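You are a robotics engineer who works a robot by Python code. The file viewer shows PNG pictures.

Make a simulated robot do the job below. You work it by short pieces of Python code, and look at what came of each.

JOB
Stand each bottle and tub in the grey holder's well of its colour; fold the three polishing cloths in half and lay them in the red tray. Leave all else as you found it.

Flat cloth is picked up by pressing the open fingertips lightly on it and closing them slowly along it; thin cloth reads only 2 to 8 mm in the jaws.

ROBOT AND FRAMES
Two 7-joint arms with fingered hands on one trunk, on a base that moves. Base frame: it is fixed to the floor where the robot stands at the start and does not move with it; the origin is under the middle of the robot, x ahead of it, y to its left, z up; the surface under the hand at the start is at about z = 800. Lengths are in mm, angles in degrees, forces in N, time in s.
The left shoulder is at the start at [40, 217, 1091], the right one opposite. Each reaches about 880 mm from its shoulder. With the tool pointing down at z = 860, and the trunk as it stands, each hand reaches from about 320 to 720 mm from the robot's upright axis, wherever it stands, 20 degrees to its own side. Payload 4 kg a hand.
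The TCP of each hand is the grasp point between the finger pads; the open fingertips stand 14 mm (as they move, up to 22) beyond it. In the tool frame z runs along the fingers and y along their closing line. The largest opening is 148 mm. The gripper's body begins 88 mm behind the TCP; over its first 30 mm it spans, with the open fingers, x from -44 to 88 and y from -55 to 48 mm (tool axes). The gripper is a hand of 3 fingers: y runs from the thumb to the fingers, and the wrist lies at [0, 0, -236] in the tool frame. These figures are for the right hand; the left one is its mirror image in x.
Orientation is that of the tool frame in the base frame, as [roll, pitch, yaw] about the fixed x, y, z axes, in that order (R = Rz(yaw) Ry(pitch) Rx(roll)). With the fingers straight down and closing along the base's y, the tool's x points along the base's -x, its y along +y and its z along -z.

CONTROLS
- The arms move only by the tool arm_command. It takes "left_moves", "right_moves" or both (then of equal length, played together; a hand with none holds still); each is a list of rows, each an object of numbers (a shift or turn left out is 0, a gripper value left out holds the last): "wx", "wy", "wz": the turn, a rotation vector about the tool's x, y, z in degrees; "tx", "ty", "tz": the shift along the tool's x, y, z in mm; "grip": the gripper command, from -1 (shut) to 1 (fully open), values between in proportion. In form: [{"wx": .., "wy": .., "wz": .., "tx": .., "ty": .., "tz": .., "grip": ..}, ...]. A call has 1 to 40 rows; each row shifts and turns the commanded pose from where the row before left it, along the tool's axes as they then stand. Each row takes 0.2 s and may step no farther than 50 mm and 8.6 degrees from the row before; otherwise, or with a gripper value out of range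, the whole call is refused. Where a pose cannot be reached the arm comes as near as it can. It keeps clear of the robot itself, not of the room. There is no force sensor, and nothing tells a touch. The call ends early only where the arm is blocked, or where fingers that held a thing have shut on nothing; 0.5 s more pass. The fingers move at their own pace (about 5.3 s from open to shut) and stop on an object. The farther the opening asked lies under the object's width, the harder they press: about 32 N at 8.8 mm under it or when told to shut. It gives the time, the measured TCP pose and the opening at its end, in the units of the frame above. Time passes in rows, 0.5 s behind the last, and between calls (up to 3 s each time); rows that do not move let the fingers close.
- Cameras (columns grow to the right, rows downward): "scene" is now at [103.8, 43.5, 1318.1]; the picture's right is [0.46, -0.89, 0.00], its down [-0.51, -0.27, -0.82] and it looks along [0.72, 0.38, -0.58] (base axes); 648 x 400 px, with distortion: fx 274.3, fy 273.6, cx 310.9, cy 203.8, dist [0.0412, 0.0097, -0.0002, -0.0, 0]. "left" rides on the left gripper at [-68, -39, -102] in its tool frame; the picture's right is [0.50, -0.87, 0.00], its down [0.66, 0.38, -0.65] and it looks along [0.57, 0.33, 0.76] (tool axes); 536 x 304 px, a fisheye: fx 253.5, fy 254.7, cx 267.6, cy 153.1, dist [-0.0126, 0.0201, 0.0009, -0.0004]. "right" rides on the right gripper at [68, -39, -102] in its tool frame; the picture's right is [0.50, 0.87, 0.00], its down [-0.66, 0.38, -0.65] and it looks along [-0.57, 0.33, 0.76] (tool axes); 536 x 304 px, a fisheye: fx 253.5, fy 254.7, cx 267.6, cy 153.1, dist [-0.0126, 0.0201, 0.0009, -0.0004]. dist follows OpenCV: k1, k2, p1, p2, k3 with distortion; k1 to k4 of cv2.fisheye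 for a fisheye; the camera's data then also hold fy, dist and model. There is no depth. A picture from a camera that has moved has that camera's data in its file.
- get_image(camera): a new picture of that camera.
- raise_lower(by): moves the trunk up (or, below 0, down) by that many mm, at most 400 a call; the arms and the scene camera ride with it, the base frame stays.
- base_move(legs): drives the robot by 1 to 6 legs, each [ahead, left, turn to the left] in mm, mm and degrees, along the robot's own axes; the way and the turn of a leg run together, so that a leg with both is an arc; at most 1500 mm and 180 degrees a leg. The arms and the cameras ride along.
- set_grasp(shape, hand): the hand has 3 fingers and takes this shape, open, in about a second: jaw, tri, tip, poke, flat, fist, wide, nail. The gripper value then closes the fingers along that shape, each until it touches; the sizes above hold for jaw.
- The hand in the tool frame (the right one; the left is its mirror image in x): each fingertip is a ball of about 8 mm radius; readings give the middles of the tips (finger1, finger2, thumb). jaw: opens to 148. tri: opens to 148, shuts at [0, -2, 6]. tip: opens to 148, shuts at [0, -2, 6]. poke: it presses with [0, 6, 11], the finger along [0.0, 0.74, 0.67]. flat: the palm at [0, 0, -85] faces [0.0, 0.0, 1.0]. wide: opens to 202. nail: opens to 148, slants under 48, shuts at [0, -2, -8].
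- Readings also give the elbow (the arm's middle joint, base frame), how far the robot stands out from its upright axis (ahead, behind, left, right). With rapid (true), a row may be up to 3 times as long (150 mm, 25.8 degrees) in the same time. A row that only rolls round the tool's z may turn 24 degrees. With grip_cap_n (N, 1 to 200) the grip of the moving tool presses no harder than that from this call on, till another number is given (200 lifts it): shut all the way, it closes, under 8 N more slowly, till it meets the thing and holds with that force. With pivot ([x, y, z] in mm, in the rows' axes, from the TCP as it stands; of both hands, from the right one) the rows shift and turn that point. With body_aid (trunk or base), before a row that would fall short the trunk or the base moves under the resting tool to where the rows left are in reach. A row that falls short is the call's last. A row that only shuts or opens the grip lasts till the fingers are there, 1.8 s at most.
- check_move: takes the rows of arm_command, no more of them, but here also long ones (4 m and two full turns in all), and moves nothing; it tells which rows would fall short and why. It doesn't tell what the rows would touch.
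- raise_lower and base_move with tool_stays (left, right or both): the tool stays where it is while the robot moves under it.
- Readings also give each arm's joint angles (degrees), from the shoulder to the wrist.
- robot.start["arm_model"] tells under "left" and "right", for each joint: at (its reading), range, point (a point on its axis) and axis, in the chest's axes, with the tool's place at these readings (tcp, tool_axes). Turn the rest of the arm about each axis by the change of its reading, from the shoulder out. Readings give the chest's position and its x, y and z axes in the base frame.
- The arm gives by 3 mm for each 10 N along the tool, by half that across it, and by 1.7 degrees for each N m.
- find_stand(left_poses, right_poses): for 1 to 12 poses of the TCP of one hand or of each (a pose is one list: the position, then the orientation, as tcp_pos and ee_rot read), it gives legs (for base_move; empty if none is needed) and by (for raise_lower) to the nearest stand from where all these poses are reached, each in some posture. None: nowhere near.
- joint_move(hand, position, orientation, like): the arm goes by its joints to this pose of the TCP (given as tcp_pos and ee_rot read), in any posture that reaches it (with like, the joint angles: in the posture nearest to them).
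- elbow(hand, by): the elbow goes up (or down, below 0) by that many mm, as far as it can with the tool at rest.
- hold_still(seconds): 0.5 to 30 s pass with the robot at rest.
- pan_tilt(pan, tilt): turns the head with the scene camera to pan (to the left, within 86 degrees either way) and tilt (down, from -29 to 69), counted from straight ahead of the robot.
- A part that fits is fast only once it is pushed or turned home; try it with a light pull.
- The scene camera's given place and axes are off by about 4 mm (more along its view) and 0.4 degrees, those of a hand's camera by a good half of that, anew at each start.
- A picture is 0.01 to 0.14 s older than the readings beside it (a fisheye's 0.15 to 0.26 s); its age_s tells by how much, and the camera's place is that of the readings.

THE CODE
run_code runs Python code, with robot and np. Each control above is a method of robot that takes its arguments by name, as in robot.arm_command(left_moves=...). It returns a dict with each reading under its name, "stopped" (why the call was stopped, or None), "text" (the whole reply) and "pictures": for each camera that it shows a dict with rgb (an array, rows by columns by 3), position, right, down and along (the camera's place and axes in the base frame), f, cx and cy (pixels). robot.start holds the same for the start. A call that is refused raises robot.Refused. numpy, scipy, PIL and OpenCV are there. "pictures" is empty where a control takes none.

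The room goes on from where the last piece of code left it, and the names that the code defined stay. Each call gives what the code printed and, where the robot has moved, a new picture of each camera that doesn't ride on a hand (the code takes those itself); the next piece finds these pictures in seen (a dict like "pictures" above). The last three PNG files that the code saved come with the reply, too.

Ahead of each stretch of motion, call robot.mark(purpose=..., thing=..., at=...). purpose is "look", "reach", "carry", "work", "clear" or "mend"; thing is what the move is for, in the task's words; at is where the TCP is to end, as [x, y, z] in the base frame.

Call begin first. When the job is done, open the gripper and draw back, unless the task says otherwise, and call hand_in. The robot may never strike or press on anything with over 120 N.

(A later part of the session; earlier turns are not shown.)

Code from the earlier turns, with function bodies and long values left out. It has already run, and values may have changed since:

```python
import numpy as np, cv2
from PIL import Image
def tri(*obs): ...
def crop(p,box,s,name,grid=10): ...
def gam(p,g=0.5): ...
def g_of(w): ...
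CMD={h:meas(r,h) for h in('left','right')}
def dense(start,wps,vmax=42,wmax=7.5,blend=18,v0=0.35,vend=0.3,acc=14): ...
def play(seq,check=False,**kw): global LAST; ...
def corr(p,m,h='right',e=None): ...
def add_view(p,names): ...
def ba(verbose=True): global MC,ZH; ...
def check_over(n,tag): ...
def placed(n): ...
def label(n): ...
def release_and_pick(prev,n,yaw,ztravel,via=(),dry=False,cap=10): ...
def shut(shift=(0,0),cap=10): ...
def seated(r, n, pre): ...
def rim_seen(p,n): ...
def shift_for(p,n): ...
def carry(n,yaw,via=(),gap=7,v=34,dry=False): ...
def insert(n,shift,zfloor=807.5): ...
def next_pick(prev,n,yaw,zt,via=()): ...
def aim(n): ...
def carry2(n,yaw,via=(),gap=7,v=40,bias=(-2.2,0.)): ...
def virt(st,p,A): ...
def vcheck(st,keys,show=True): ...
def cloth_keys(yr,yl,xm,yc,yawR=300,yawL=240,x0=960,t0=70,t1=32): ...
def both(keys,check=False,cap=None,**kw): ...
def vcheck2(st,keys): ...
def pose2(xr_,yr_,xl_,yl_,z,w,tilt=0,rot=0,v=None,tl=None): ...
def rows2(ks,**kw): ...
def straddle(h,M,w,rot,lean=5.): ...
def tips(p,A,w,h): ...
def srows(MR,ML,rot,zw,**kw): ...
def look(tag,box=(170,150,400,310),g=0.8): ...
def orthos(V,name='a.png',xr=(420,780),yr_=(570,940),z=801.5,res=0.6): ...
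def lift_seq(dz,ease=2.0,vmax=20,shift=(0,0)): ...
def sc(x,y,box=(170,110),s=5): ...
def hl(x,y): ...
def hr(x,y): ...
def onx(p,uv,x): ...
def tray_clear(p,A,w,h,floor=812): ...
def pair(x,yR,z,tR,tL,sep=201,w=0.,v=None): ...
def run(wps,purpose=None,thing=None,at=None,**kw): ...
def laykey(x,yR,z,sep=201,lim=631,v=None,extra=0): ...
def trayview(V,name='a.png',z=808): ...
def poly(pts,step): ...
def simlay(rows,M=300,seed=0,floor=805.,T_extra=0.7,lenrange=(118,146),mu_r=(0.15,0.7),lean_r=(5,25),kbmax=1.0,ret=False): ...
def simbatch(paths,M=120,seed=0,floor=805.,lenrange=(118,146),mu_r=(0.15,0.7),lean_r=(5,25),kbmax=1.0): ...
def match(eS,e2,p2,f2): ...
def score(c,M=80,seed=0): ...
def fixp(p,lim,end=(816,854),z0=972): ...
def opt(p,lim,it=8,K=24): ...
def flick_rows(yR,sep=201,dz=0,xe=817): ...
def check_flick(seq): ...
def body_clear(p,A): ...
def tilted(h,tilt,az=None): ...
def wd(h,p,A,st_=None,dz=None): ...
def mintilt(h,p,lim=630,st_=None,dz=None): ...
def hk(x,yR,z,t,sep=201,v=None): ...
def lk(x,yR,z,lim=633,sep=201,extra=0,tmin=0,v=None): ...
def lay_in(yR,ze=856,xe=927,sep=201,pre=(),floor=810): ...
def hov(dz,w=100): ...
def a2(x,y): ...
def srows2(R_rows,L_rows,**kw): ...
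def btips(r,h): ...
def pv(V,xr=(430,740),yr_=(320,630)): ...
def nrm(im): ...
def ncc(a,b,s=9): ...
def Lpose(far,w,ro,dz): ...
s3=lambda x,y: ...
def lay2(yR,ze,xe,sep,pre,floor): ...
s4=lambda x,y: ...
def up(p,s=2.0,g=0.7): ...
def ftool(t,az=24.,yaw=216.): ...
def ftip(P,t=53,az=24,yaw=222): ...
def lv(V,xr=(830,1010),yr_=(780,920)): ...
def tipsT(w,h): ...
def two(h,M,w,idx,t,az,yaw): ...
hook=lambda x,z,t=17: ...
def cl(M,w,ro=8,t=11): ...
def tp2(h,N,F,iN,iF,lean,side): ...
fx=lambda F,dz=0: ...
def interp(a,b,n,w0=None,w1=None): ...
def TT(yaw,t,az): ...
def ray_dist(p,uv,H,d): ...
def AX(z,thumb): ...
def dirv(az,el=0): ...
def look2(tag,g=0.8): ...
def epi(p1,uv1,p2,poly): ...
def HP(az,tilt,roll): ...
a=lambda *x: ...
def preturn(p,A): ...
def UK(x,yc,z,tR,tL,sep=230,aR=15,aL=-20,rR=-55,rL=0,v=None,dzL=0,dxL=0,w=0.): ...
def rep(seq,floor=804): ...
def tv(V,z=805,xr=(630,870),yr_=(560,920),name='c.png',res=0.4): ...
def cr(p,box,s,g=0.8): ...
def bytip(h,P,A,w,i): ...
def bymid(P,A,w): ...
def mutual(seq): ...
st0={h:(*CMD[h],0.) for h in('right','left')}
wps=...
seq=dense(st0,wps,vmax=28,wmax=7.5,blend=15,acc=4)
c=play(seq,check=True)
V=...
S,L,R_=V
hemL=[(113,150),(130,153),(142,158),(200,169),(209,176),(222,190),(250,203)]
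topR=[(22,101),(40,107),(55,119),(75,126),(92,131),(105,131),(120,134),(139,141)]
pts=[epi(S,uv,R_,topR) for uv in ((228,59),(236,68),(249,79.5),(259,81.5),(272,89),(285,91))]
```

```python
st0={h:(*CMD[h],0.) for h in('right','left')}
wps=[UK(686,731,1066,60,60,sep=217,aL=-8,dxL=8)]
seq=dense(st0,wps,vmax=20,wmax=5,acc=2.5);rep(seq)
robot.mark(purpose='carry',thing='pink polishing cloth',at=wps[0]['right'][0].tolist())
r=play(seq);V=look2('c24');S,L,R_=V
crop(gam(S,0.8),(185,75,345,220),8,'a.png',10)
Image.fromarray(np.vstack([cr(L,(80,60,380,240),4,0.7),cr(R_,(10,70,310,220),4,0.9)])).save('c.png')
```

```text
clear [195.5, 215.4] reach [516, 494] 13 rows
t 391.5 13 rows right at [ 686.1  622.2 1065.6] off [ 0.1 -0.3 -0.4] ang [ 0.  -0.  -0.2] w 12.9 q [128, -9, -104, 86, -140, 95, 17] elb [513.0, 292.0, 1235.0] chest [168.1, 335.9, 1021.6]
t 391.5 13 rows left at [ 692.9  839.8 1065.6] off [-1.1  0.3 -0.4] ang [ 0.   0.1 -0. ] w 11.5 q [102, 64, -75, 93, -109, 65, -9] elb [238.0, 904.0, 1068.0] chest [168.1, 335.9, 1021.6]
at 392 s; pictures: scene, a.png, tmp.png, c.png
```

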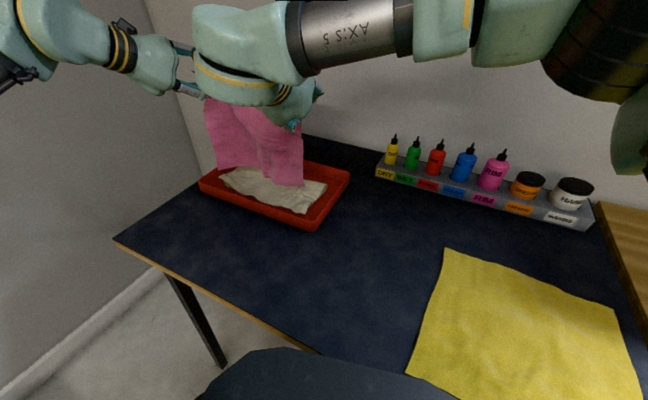

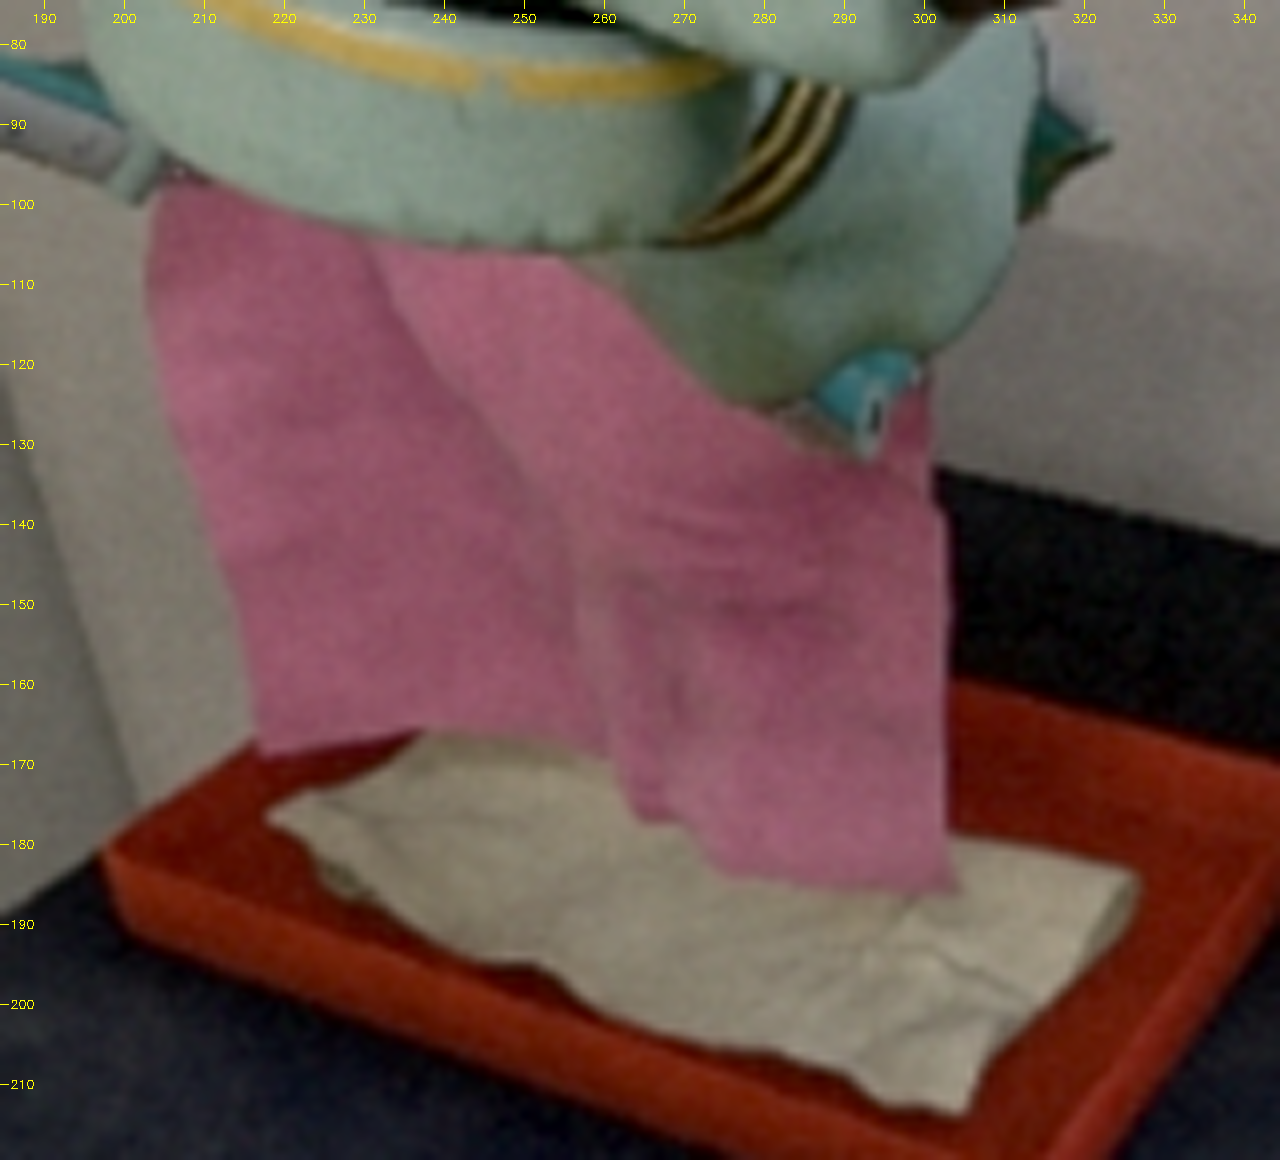

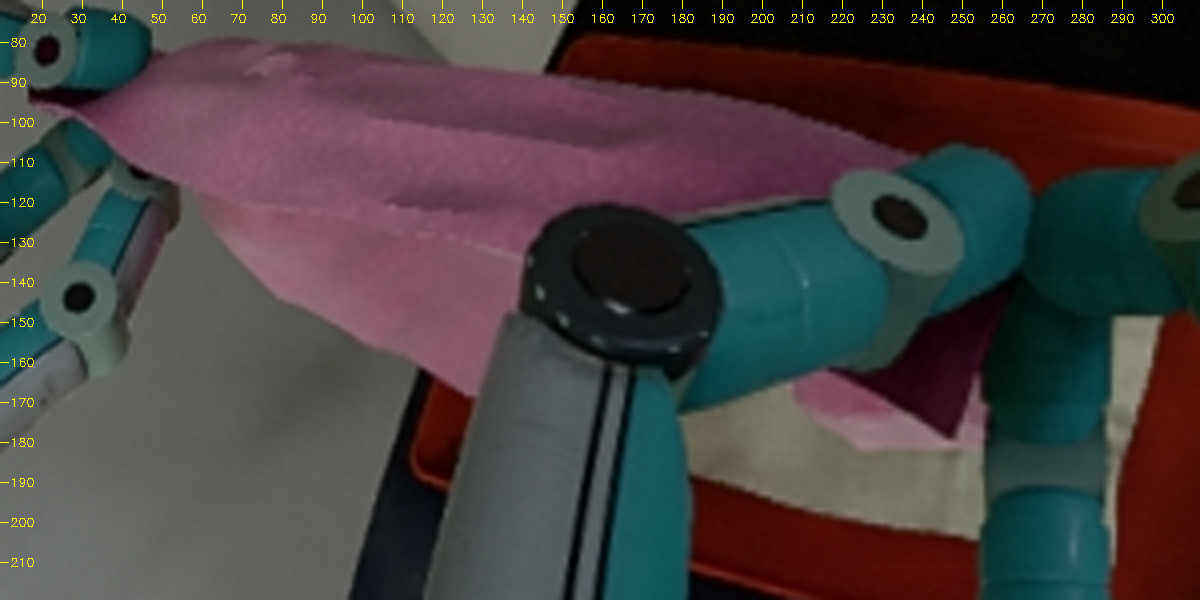

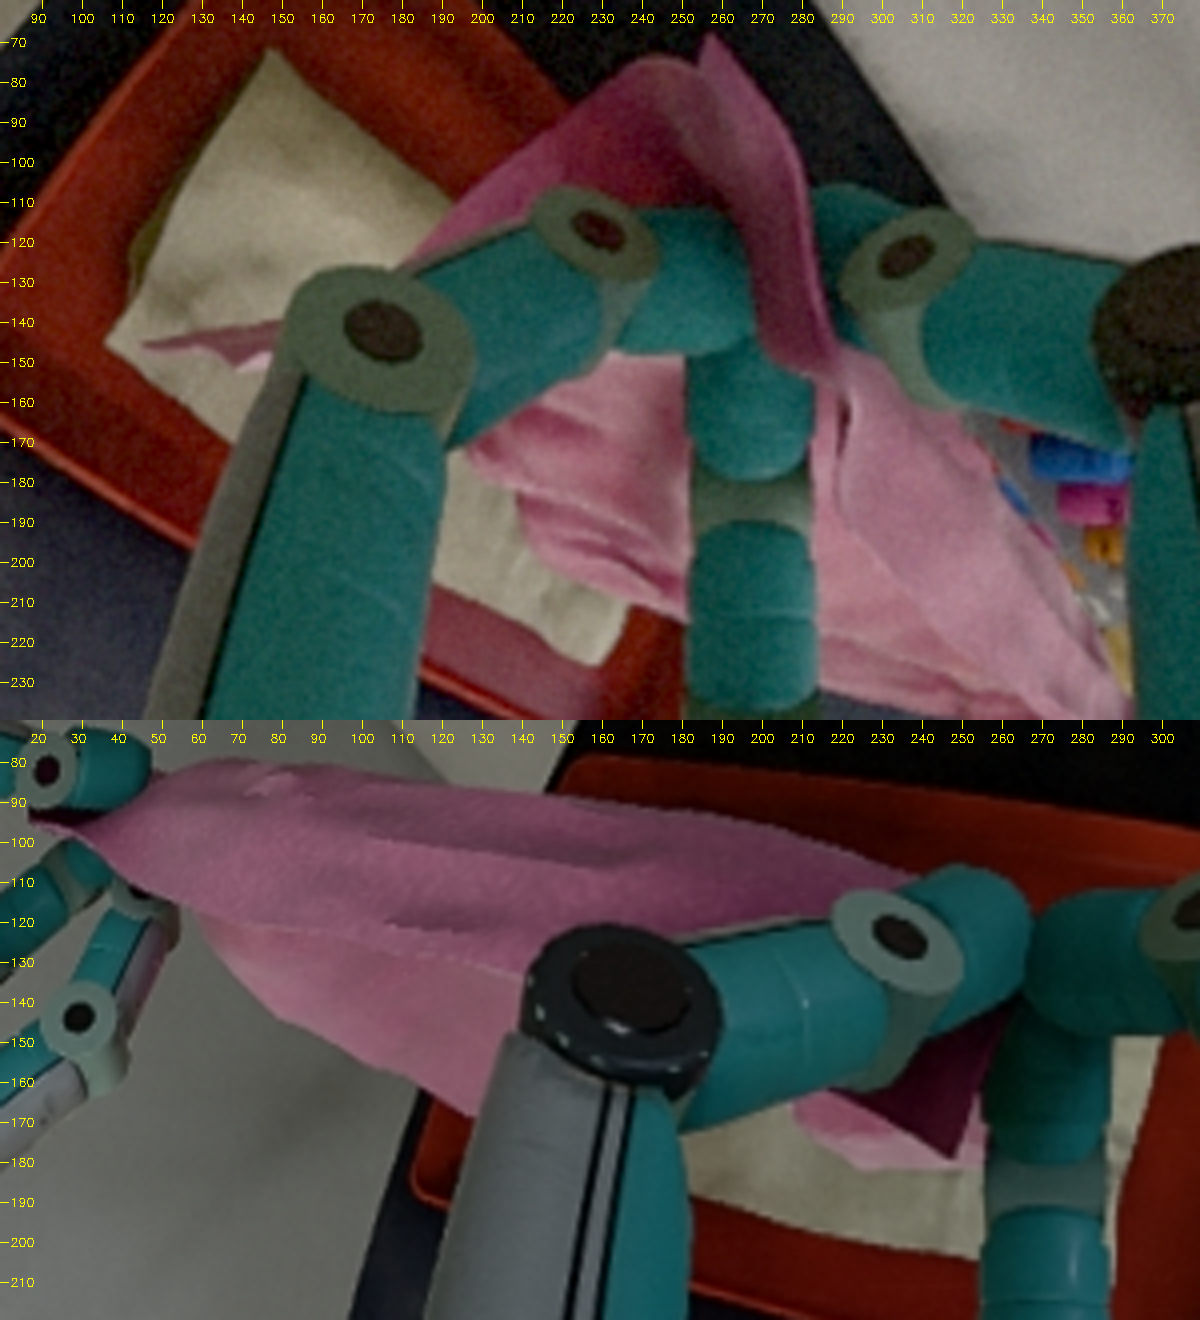

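```python
print('free left',tri((S,a(217,169)),(L,a(115,145.5))))
hemL=[(115,145.5),(133,147),(139,151.5),(147,150),(196,171),(198,176),(209,182),(212,196),(225,203),(251,214)]
for uv in ((226,167.5),(238,165.5),(250,166.5),(260,169),(264,177),(275,183.5),(290,185.5),(304,186)): print('hem',epi(S,uv,L,hemL),epi(S,uv,R_,[(208,168),(215,174),(224,181),(255,181),(290,183)]))
```

```text
free left (array([680.2, 861.2, 857.8]), [[0.4, -0.2], [-0.9, 0.4]])
hem (array([691.4, 842.4, 861. ]), np.float64(0.1)) (array([675.7, 825.5, 875. ]), np.float64(68.5))
hem (array([700.6, 809.7, 871.4]), np.float64(0.3)) (array([678.9, 788.4, 889.8]), np.float64(52.5))
hem (array([706.6, 777.1, 874.7]), np.float64(0.3)) (array([685.7, 758.4, 892.1]), np.float64(33.0))
hem (array([706.6, 747.2, 876.5]), np.float64(0.1)) (array([694.6, 737.2, 886.4]), np.float64(15.3))
hem (array([717.2, 746.8, 846.7]), np.float64(0.1)) (array([705.3, 737.2, 857.1]), np.float64(5.8))
hem (array([701.8, 703.7, 851. ]), np.float64(0.0)) (array([696.6, 699.9, 855.6]), np.float64(0.2))
hem (array([702.4, 661.7, 858.9]), np.float64(0.1)) (array([703.8, 662.6, 857.7]), np.float64(0.1))
hem (array([707.1, 626.9, 866.2]), np.float64(0.8)) (array([707.1, 626.9, 866.2]), np.float64(0.3))
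at 392 s; pictures: none, as the robot has not moved
```

```python
st0={h:(*CMD[h],0.) for h in('right','left')}
kw=dict(sep=218,aL=-8,dxL=8)
wps=[UK(680,729,1036,60,60,v=8,**kw),UK(720,729,1001,60,60,v=8,**kw),UK(812,729,908,54,54,v=12,**kw)]
seq=dense(st0,wps,vmax=13,wmax=5,blend=8,acc=2.5);rep(seq)
robot.mark(purpose='work',thing='pink polishing cloth',at=wps[-1]['right'][0].tolist())
r=play(seq);V=look2('c25');S,L,R_=V;tv(V,814)
crop(gam(S,0.8),(190,115,360,235),8,'a.png',10)
```

```text
clear [54.5, 63.9] reach [568, 575] 25 rows
t 397.0 25 rows right at [812.7 620.  907.3] off [ 0.7  0.  -0.7] ang [ 0.1 -0.1 -0.2] w 12.9 q [106, -8, -111, 69, -146, 78, 15] elb [575.0, 299.0, 1110.0] chest [169.4, 335.7, 1021.6]
t 397.0 25 rows left at [819.4 838.8 907.5] off [-0.6  0.8 -0.5] ang [0.  0.2 0. ] w 11.5 q [87, 46, -78, 67, -107, 52, -18] elb [349.0, 857.0, 1014.0] chest [169.4, 335.7, 1021.6]
at 397 s; pictures: scene, b.png, c.png, a.png
```

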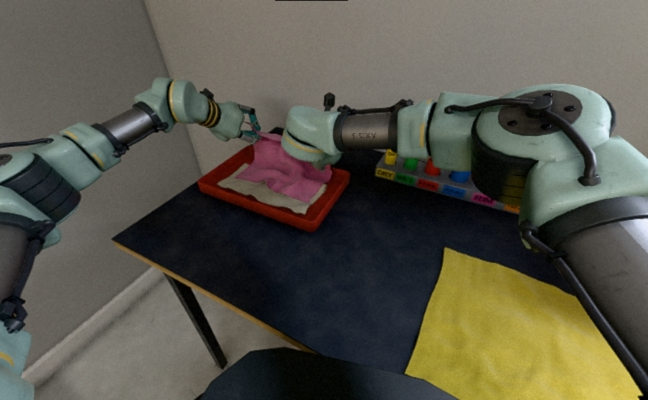

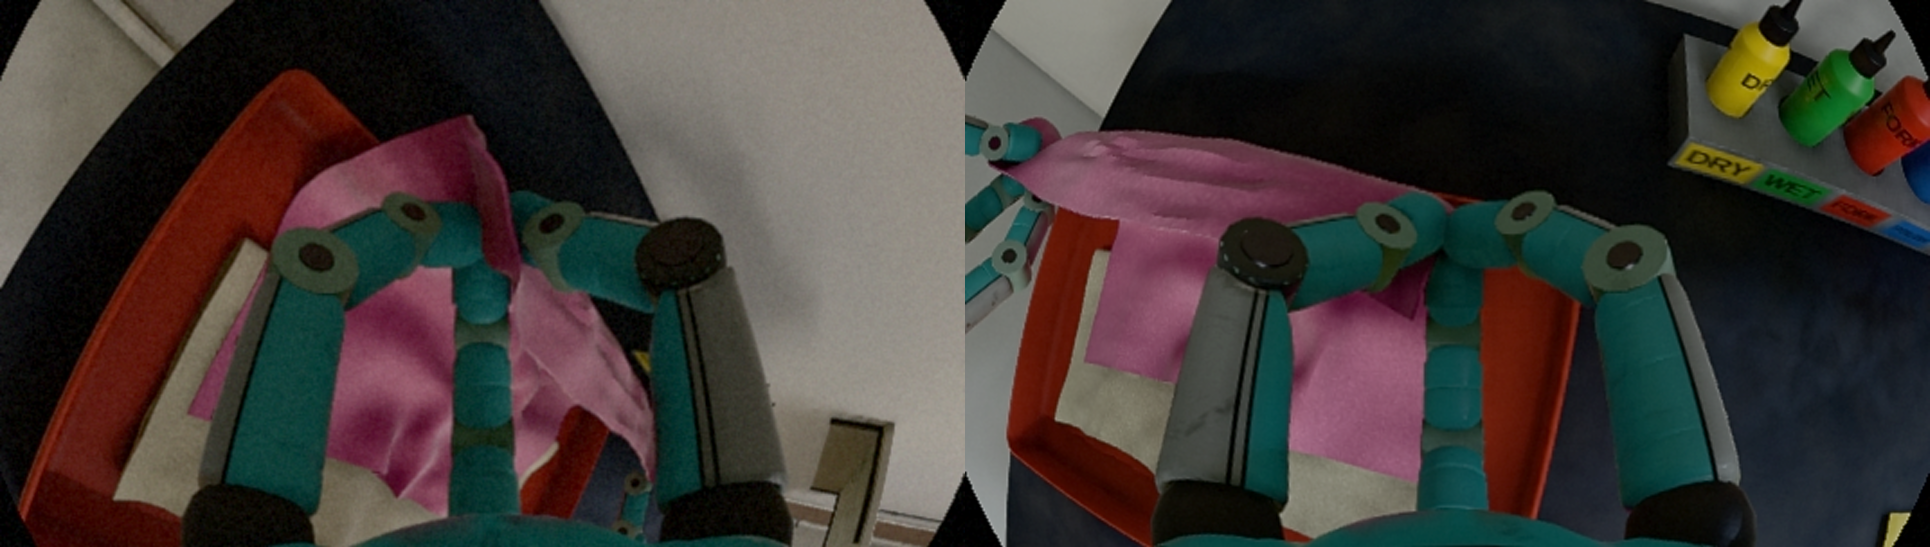

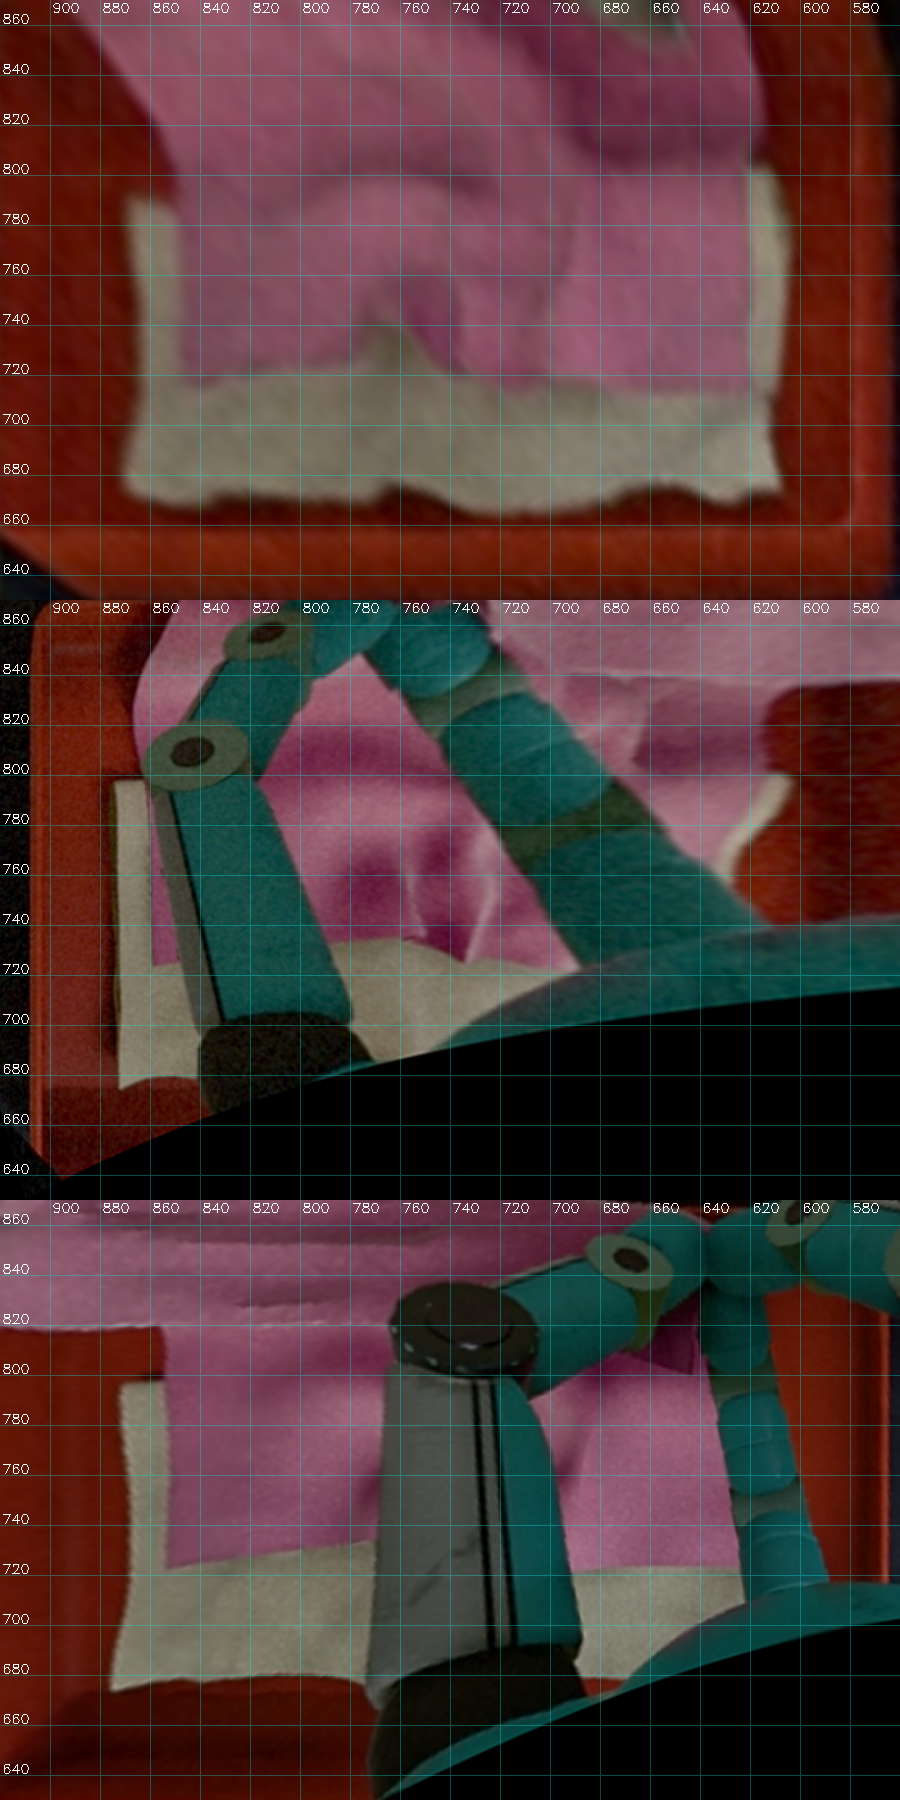

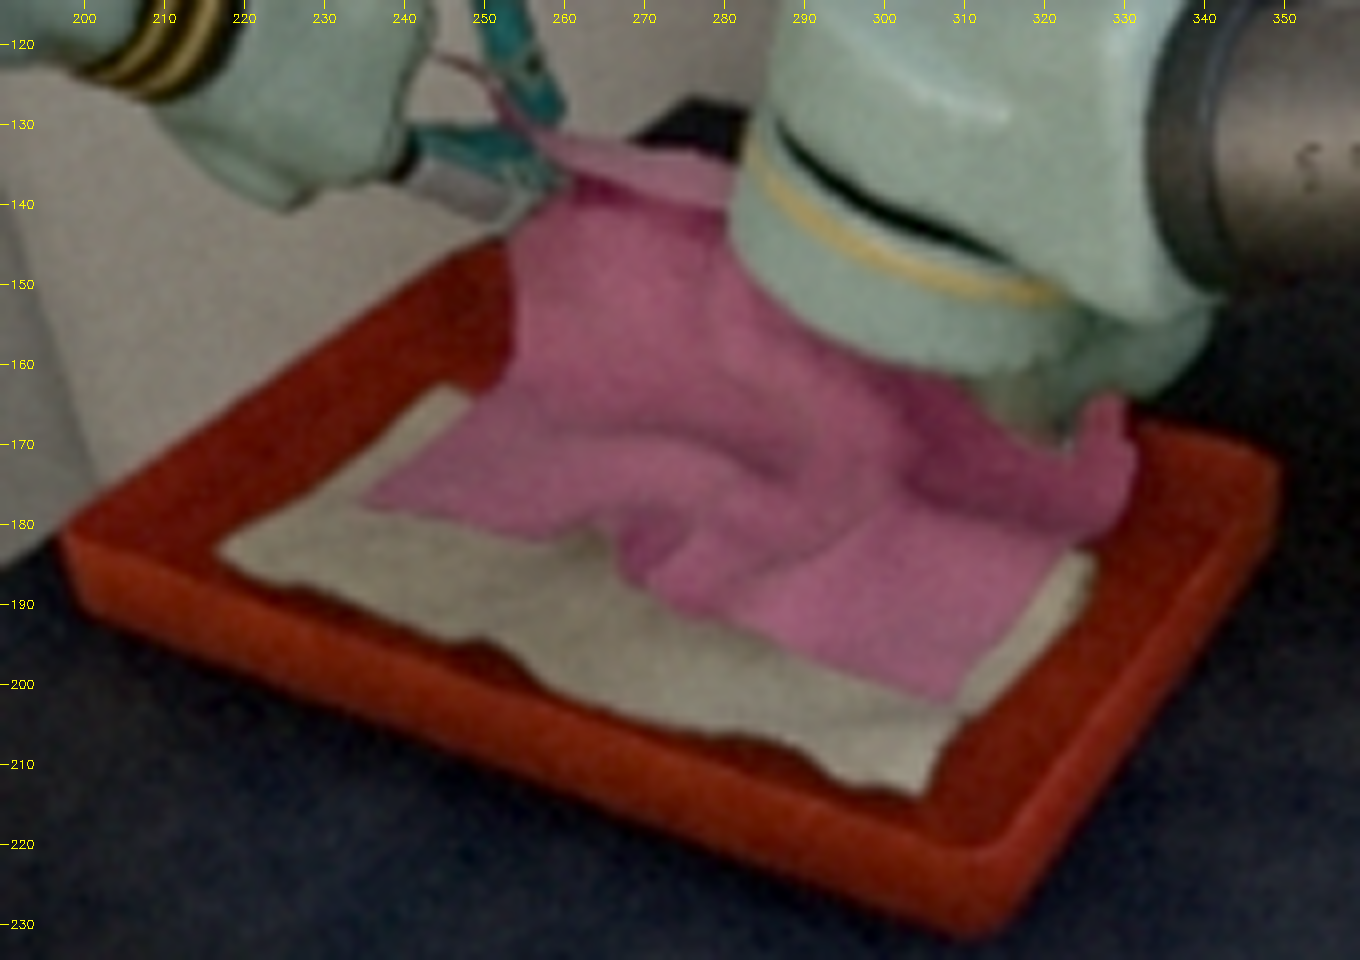

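```python
st0={h:(*CMD[h],0.) for h in('right','left')}
kw=dict(sep=218,aL=-8)
wps=[UK(783,727,906,48,48,v=12,dxL=2,**kw),UK(753,725,884,43,44,rR=-50,v=10,dxL=-5,**kw),UK(749,725,850,38,40,rR=-45,v=8,dxL=-7,**kw)]
seq=dense(st0,wps,vmax=14,wmax=5,blend=8,acc=2.5);rep(seq,815)
print([tray_clear(*wps[-1][h][:2],36,h,815) for h in('right','left')])
robot.mark(purpose='work',thing='pink polishing cloth',at=wps[-1]['right'][0].tolist())
r=play(seq);V=look2('c26');S,L,R_=V;tv(V,818)
crop(gam(S,0.8),(190,115,360,235),8,'a.png',10)
```

```text
clear [13.5, 16.5] reach [567, 572] 14 rows
[4.3, 11.5]
t 400.2 14 rows right at [749.1 616.  849.4] off [ 0.1  0.  -0.6] ang [ 0.  -0.1 -0. ] w 12.9 q [102, -8, -107, 72, -136, 84, 18] elb [579.0, 302.0, 1092.0] chest [169.0, 335.9, 1022.7]
t 400.2 14 rows left at [741.5 834.6 850. ] off [-0.5  0.6 -0. ] ang [-0.  -0.2  0.3] w 11.5 q [89, 53, -86, 80, -112, 62, -11] elb [309.0, 880.0, 1021.0] chest [169.0, 335.9, 1022.7]
at 400 s; pictures: scene, b.png, c.png, a.png
```

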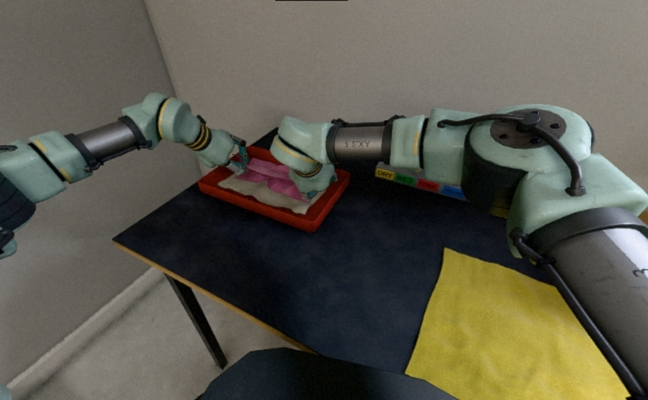

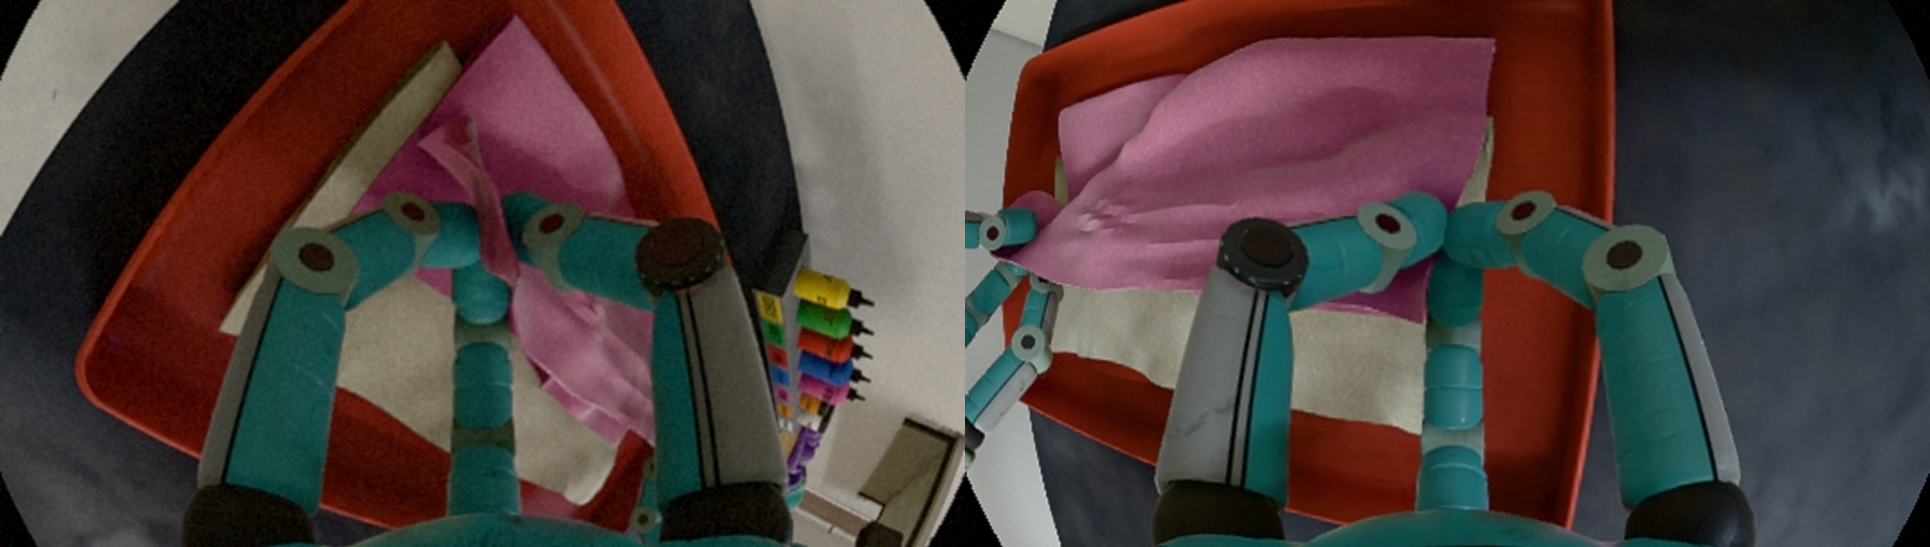

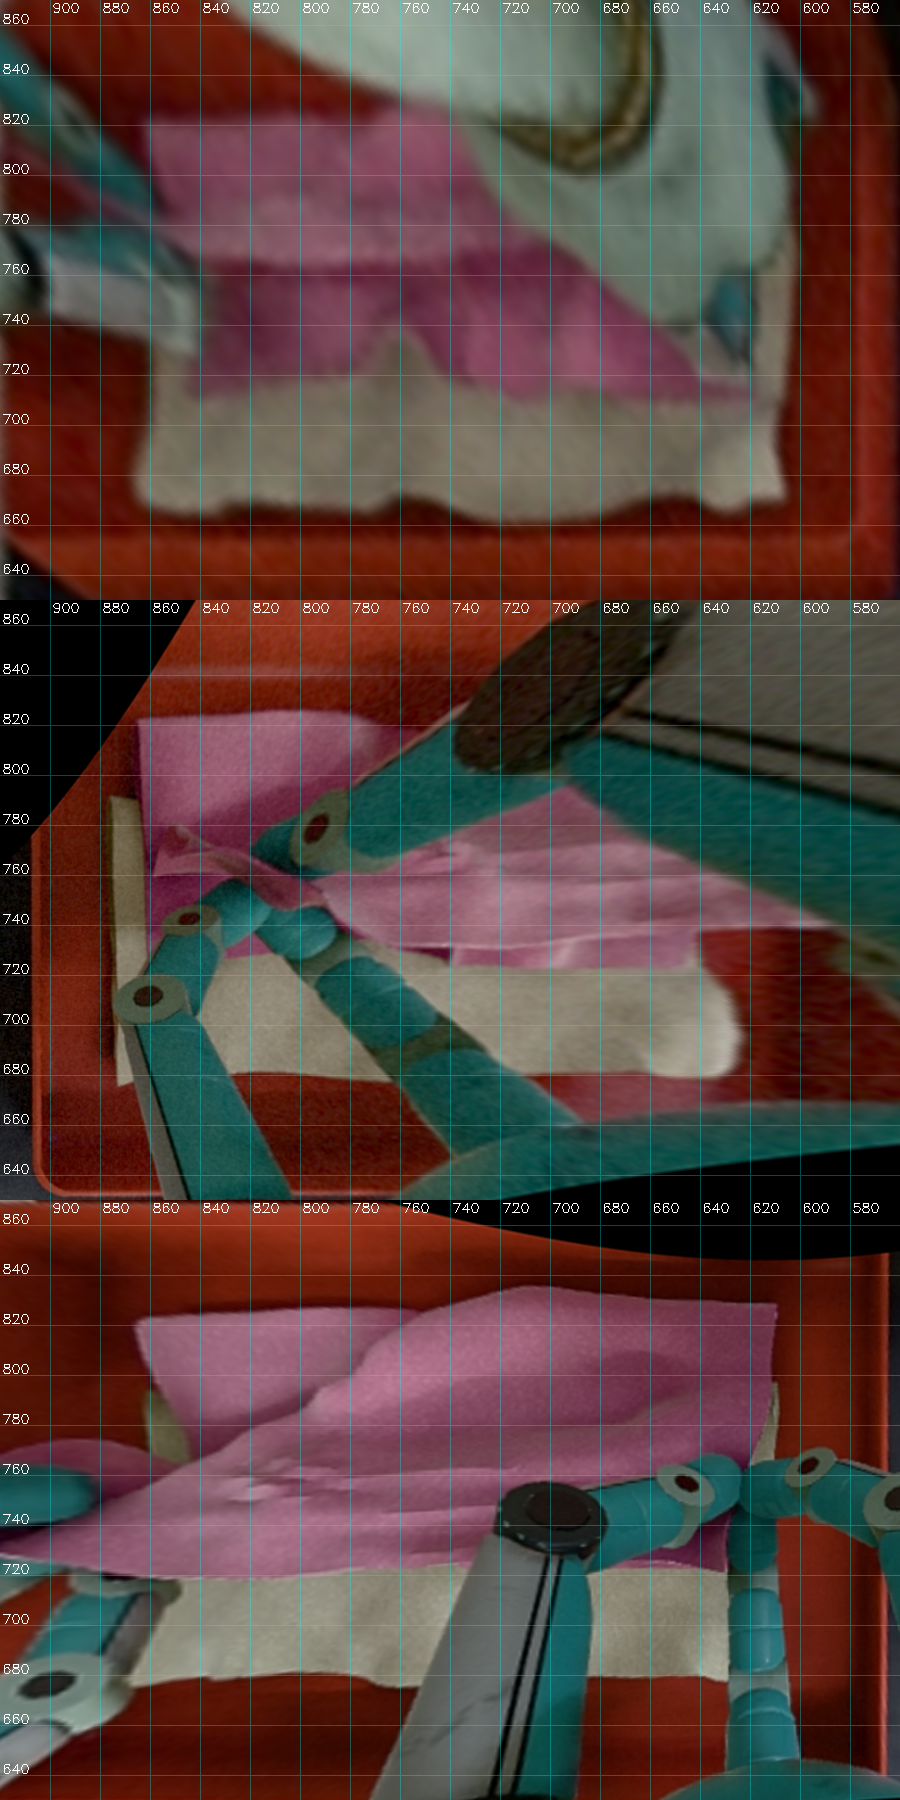

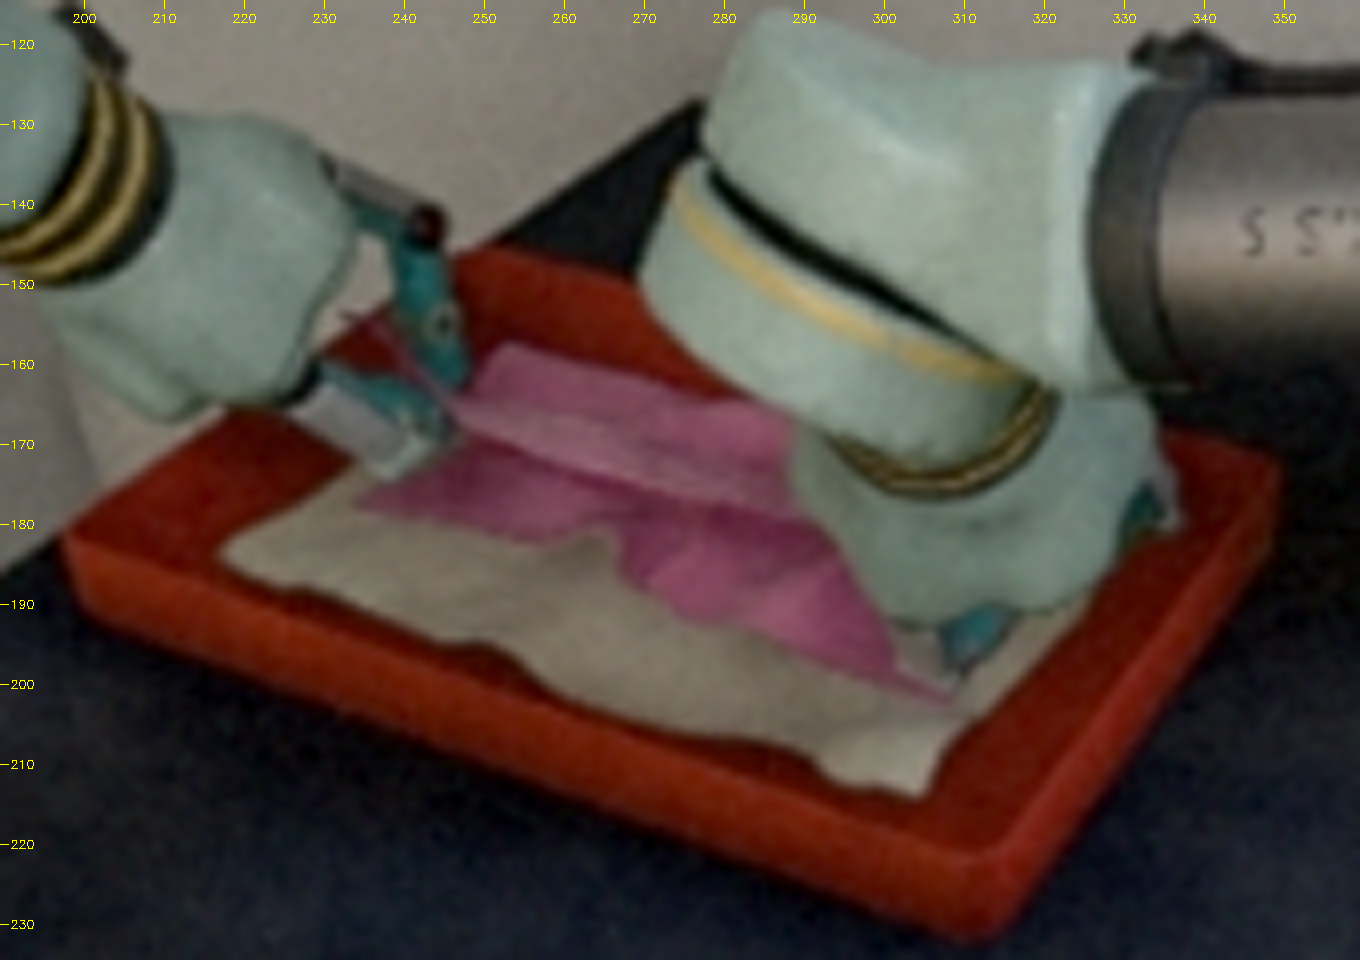

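```python
E=wps[-1]
O={h:(E[h][0]+[-2,0,0],E[h][1],38.) for h in('right','left')}
s1={h:interp((*CMD[h],12.),O[h],5) for h in O}
B1={h:(O[h][0]+[-30,0,4],O[h][1],52.) for h in O}
B1b={h:(O[h][0]+[-52,0,30],O[h][1],62.) for h in O}
B2={'right':(np.array([680,540,940.]),HP(22,30,-25),76.),'left':(np.array([660,790,940.]),HP(-10,32,0),76.)}
s2=dense(O,[dict(B1,v=10),dict(B1b,v=16),B2],vmax=24,wmax=5,blend=7,acc=4)
seq={h:s1[h]+s2[h] for h in O};rep(seq,815)
robot.mark(purpose='clear',thing='pink polishing cloth',at=B2['right'][0].tolist())
r=play(seq);V=look2('c27');S,L,R_=V;tv(V,818)
crop(gam(S,0.8),(190,115,360,235),8,'a.png',10)
```

```text
clear [3.7, 11.2] reach [562, 536] 19 rows
t 405.8 19 rows right at [679.9 540.1 939.3] off [-0.1  0.1 -0.7] ang [-0.2  0.1  0.1] w 74.2 q [112, 6, -97, 94, -127, 96, 29] elb [590.0, 215.0, 1161.0] chest [168.6, 335.4, 1022.7]
t 405.8 19 rows left at [659.2 790.1 939.5] off [-0.8  0.1 -0.5] ang [-0.1  0.   0.2] w 74.5 q [104, 58, -88, 96, -114, 85, -10] elb [273.0, 892.0, 1076.0] chest [168.6, 335.4, 1022.7]
at 406 s; pictures: scene, b.png, c.png, a.png
```

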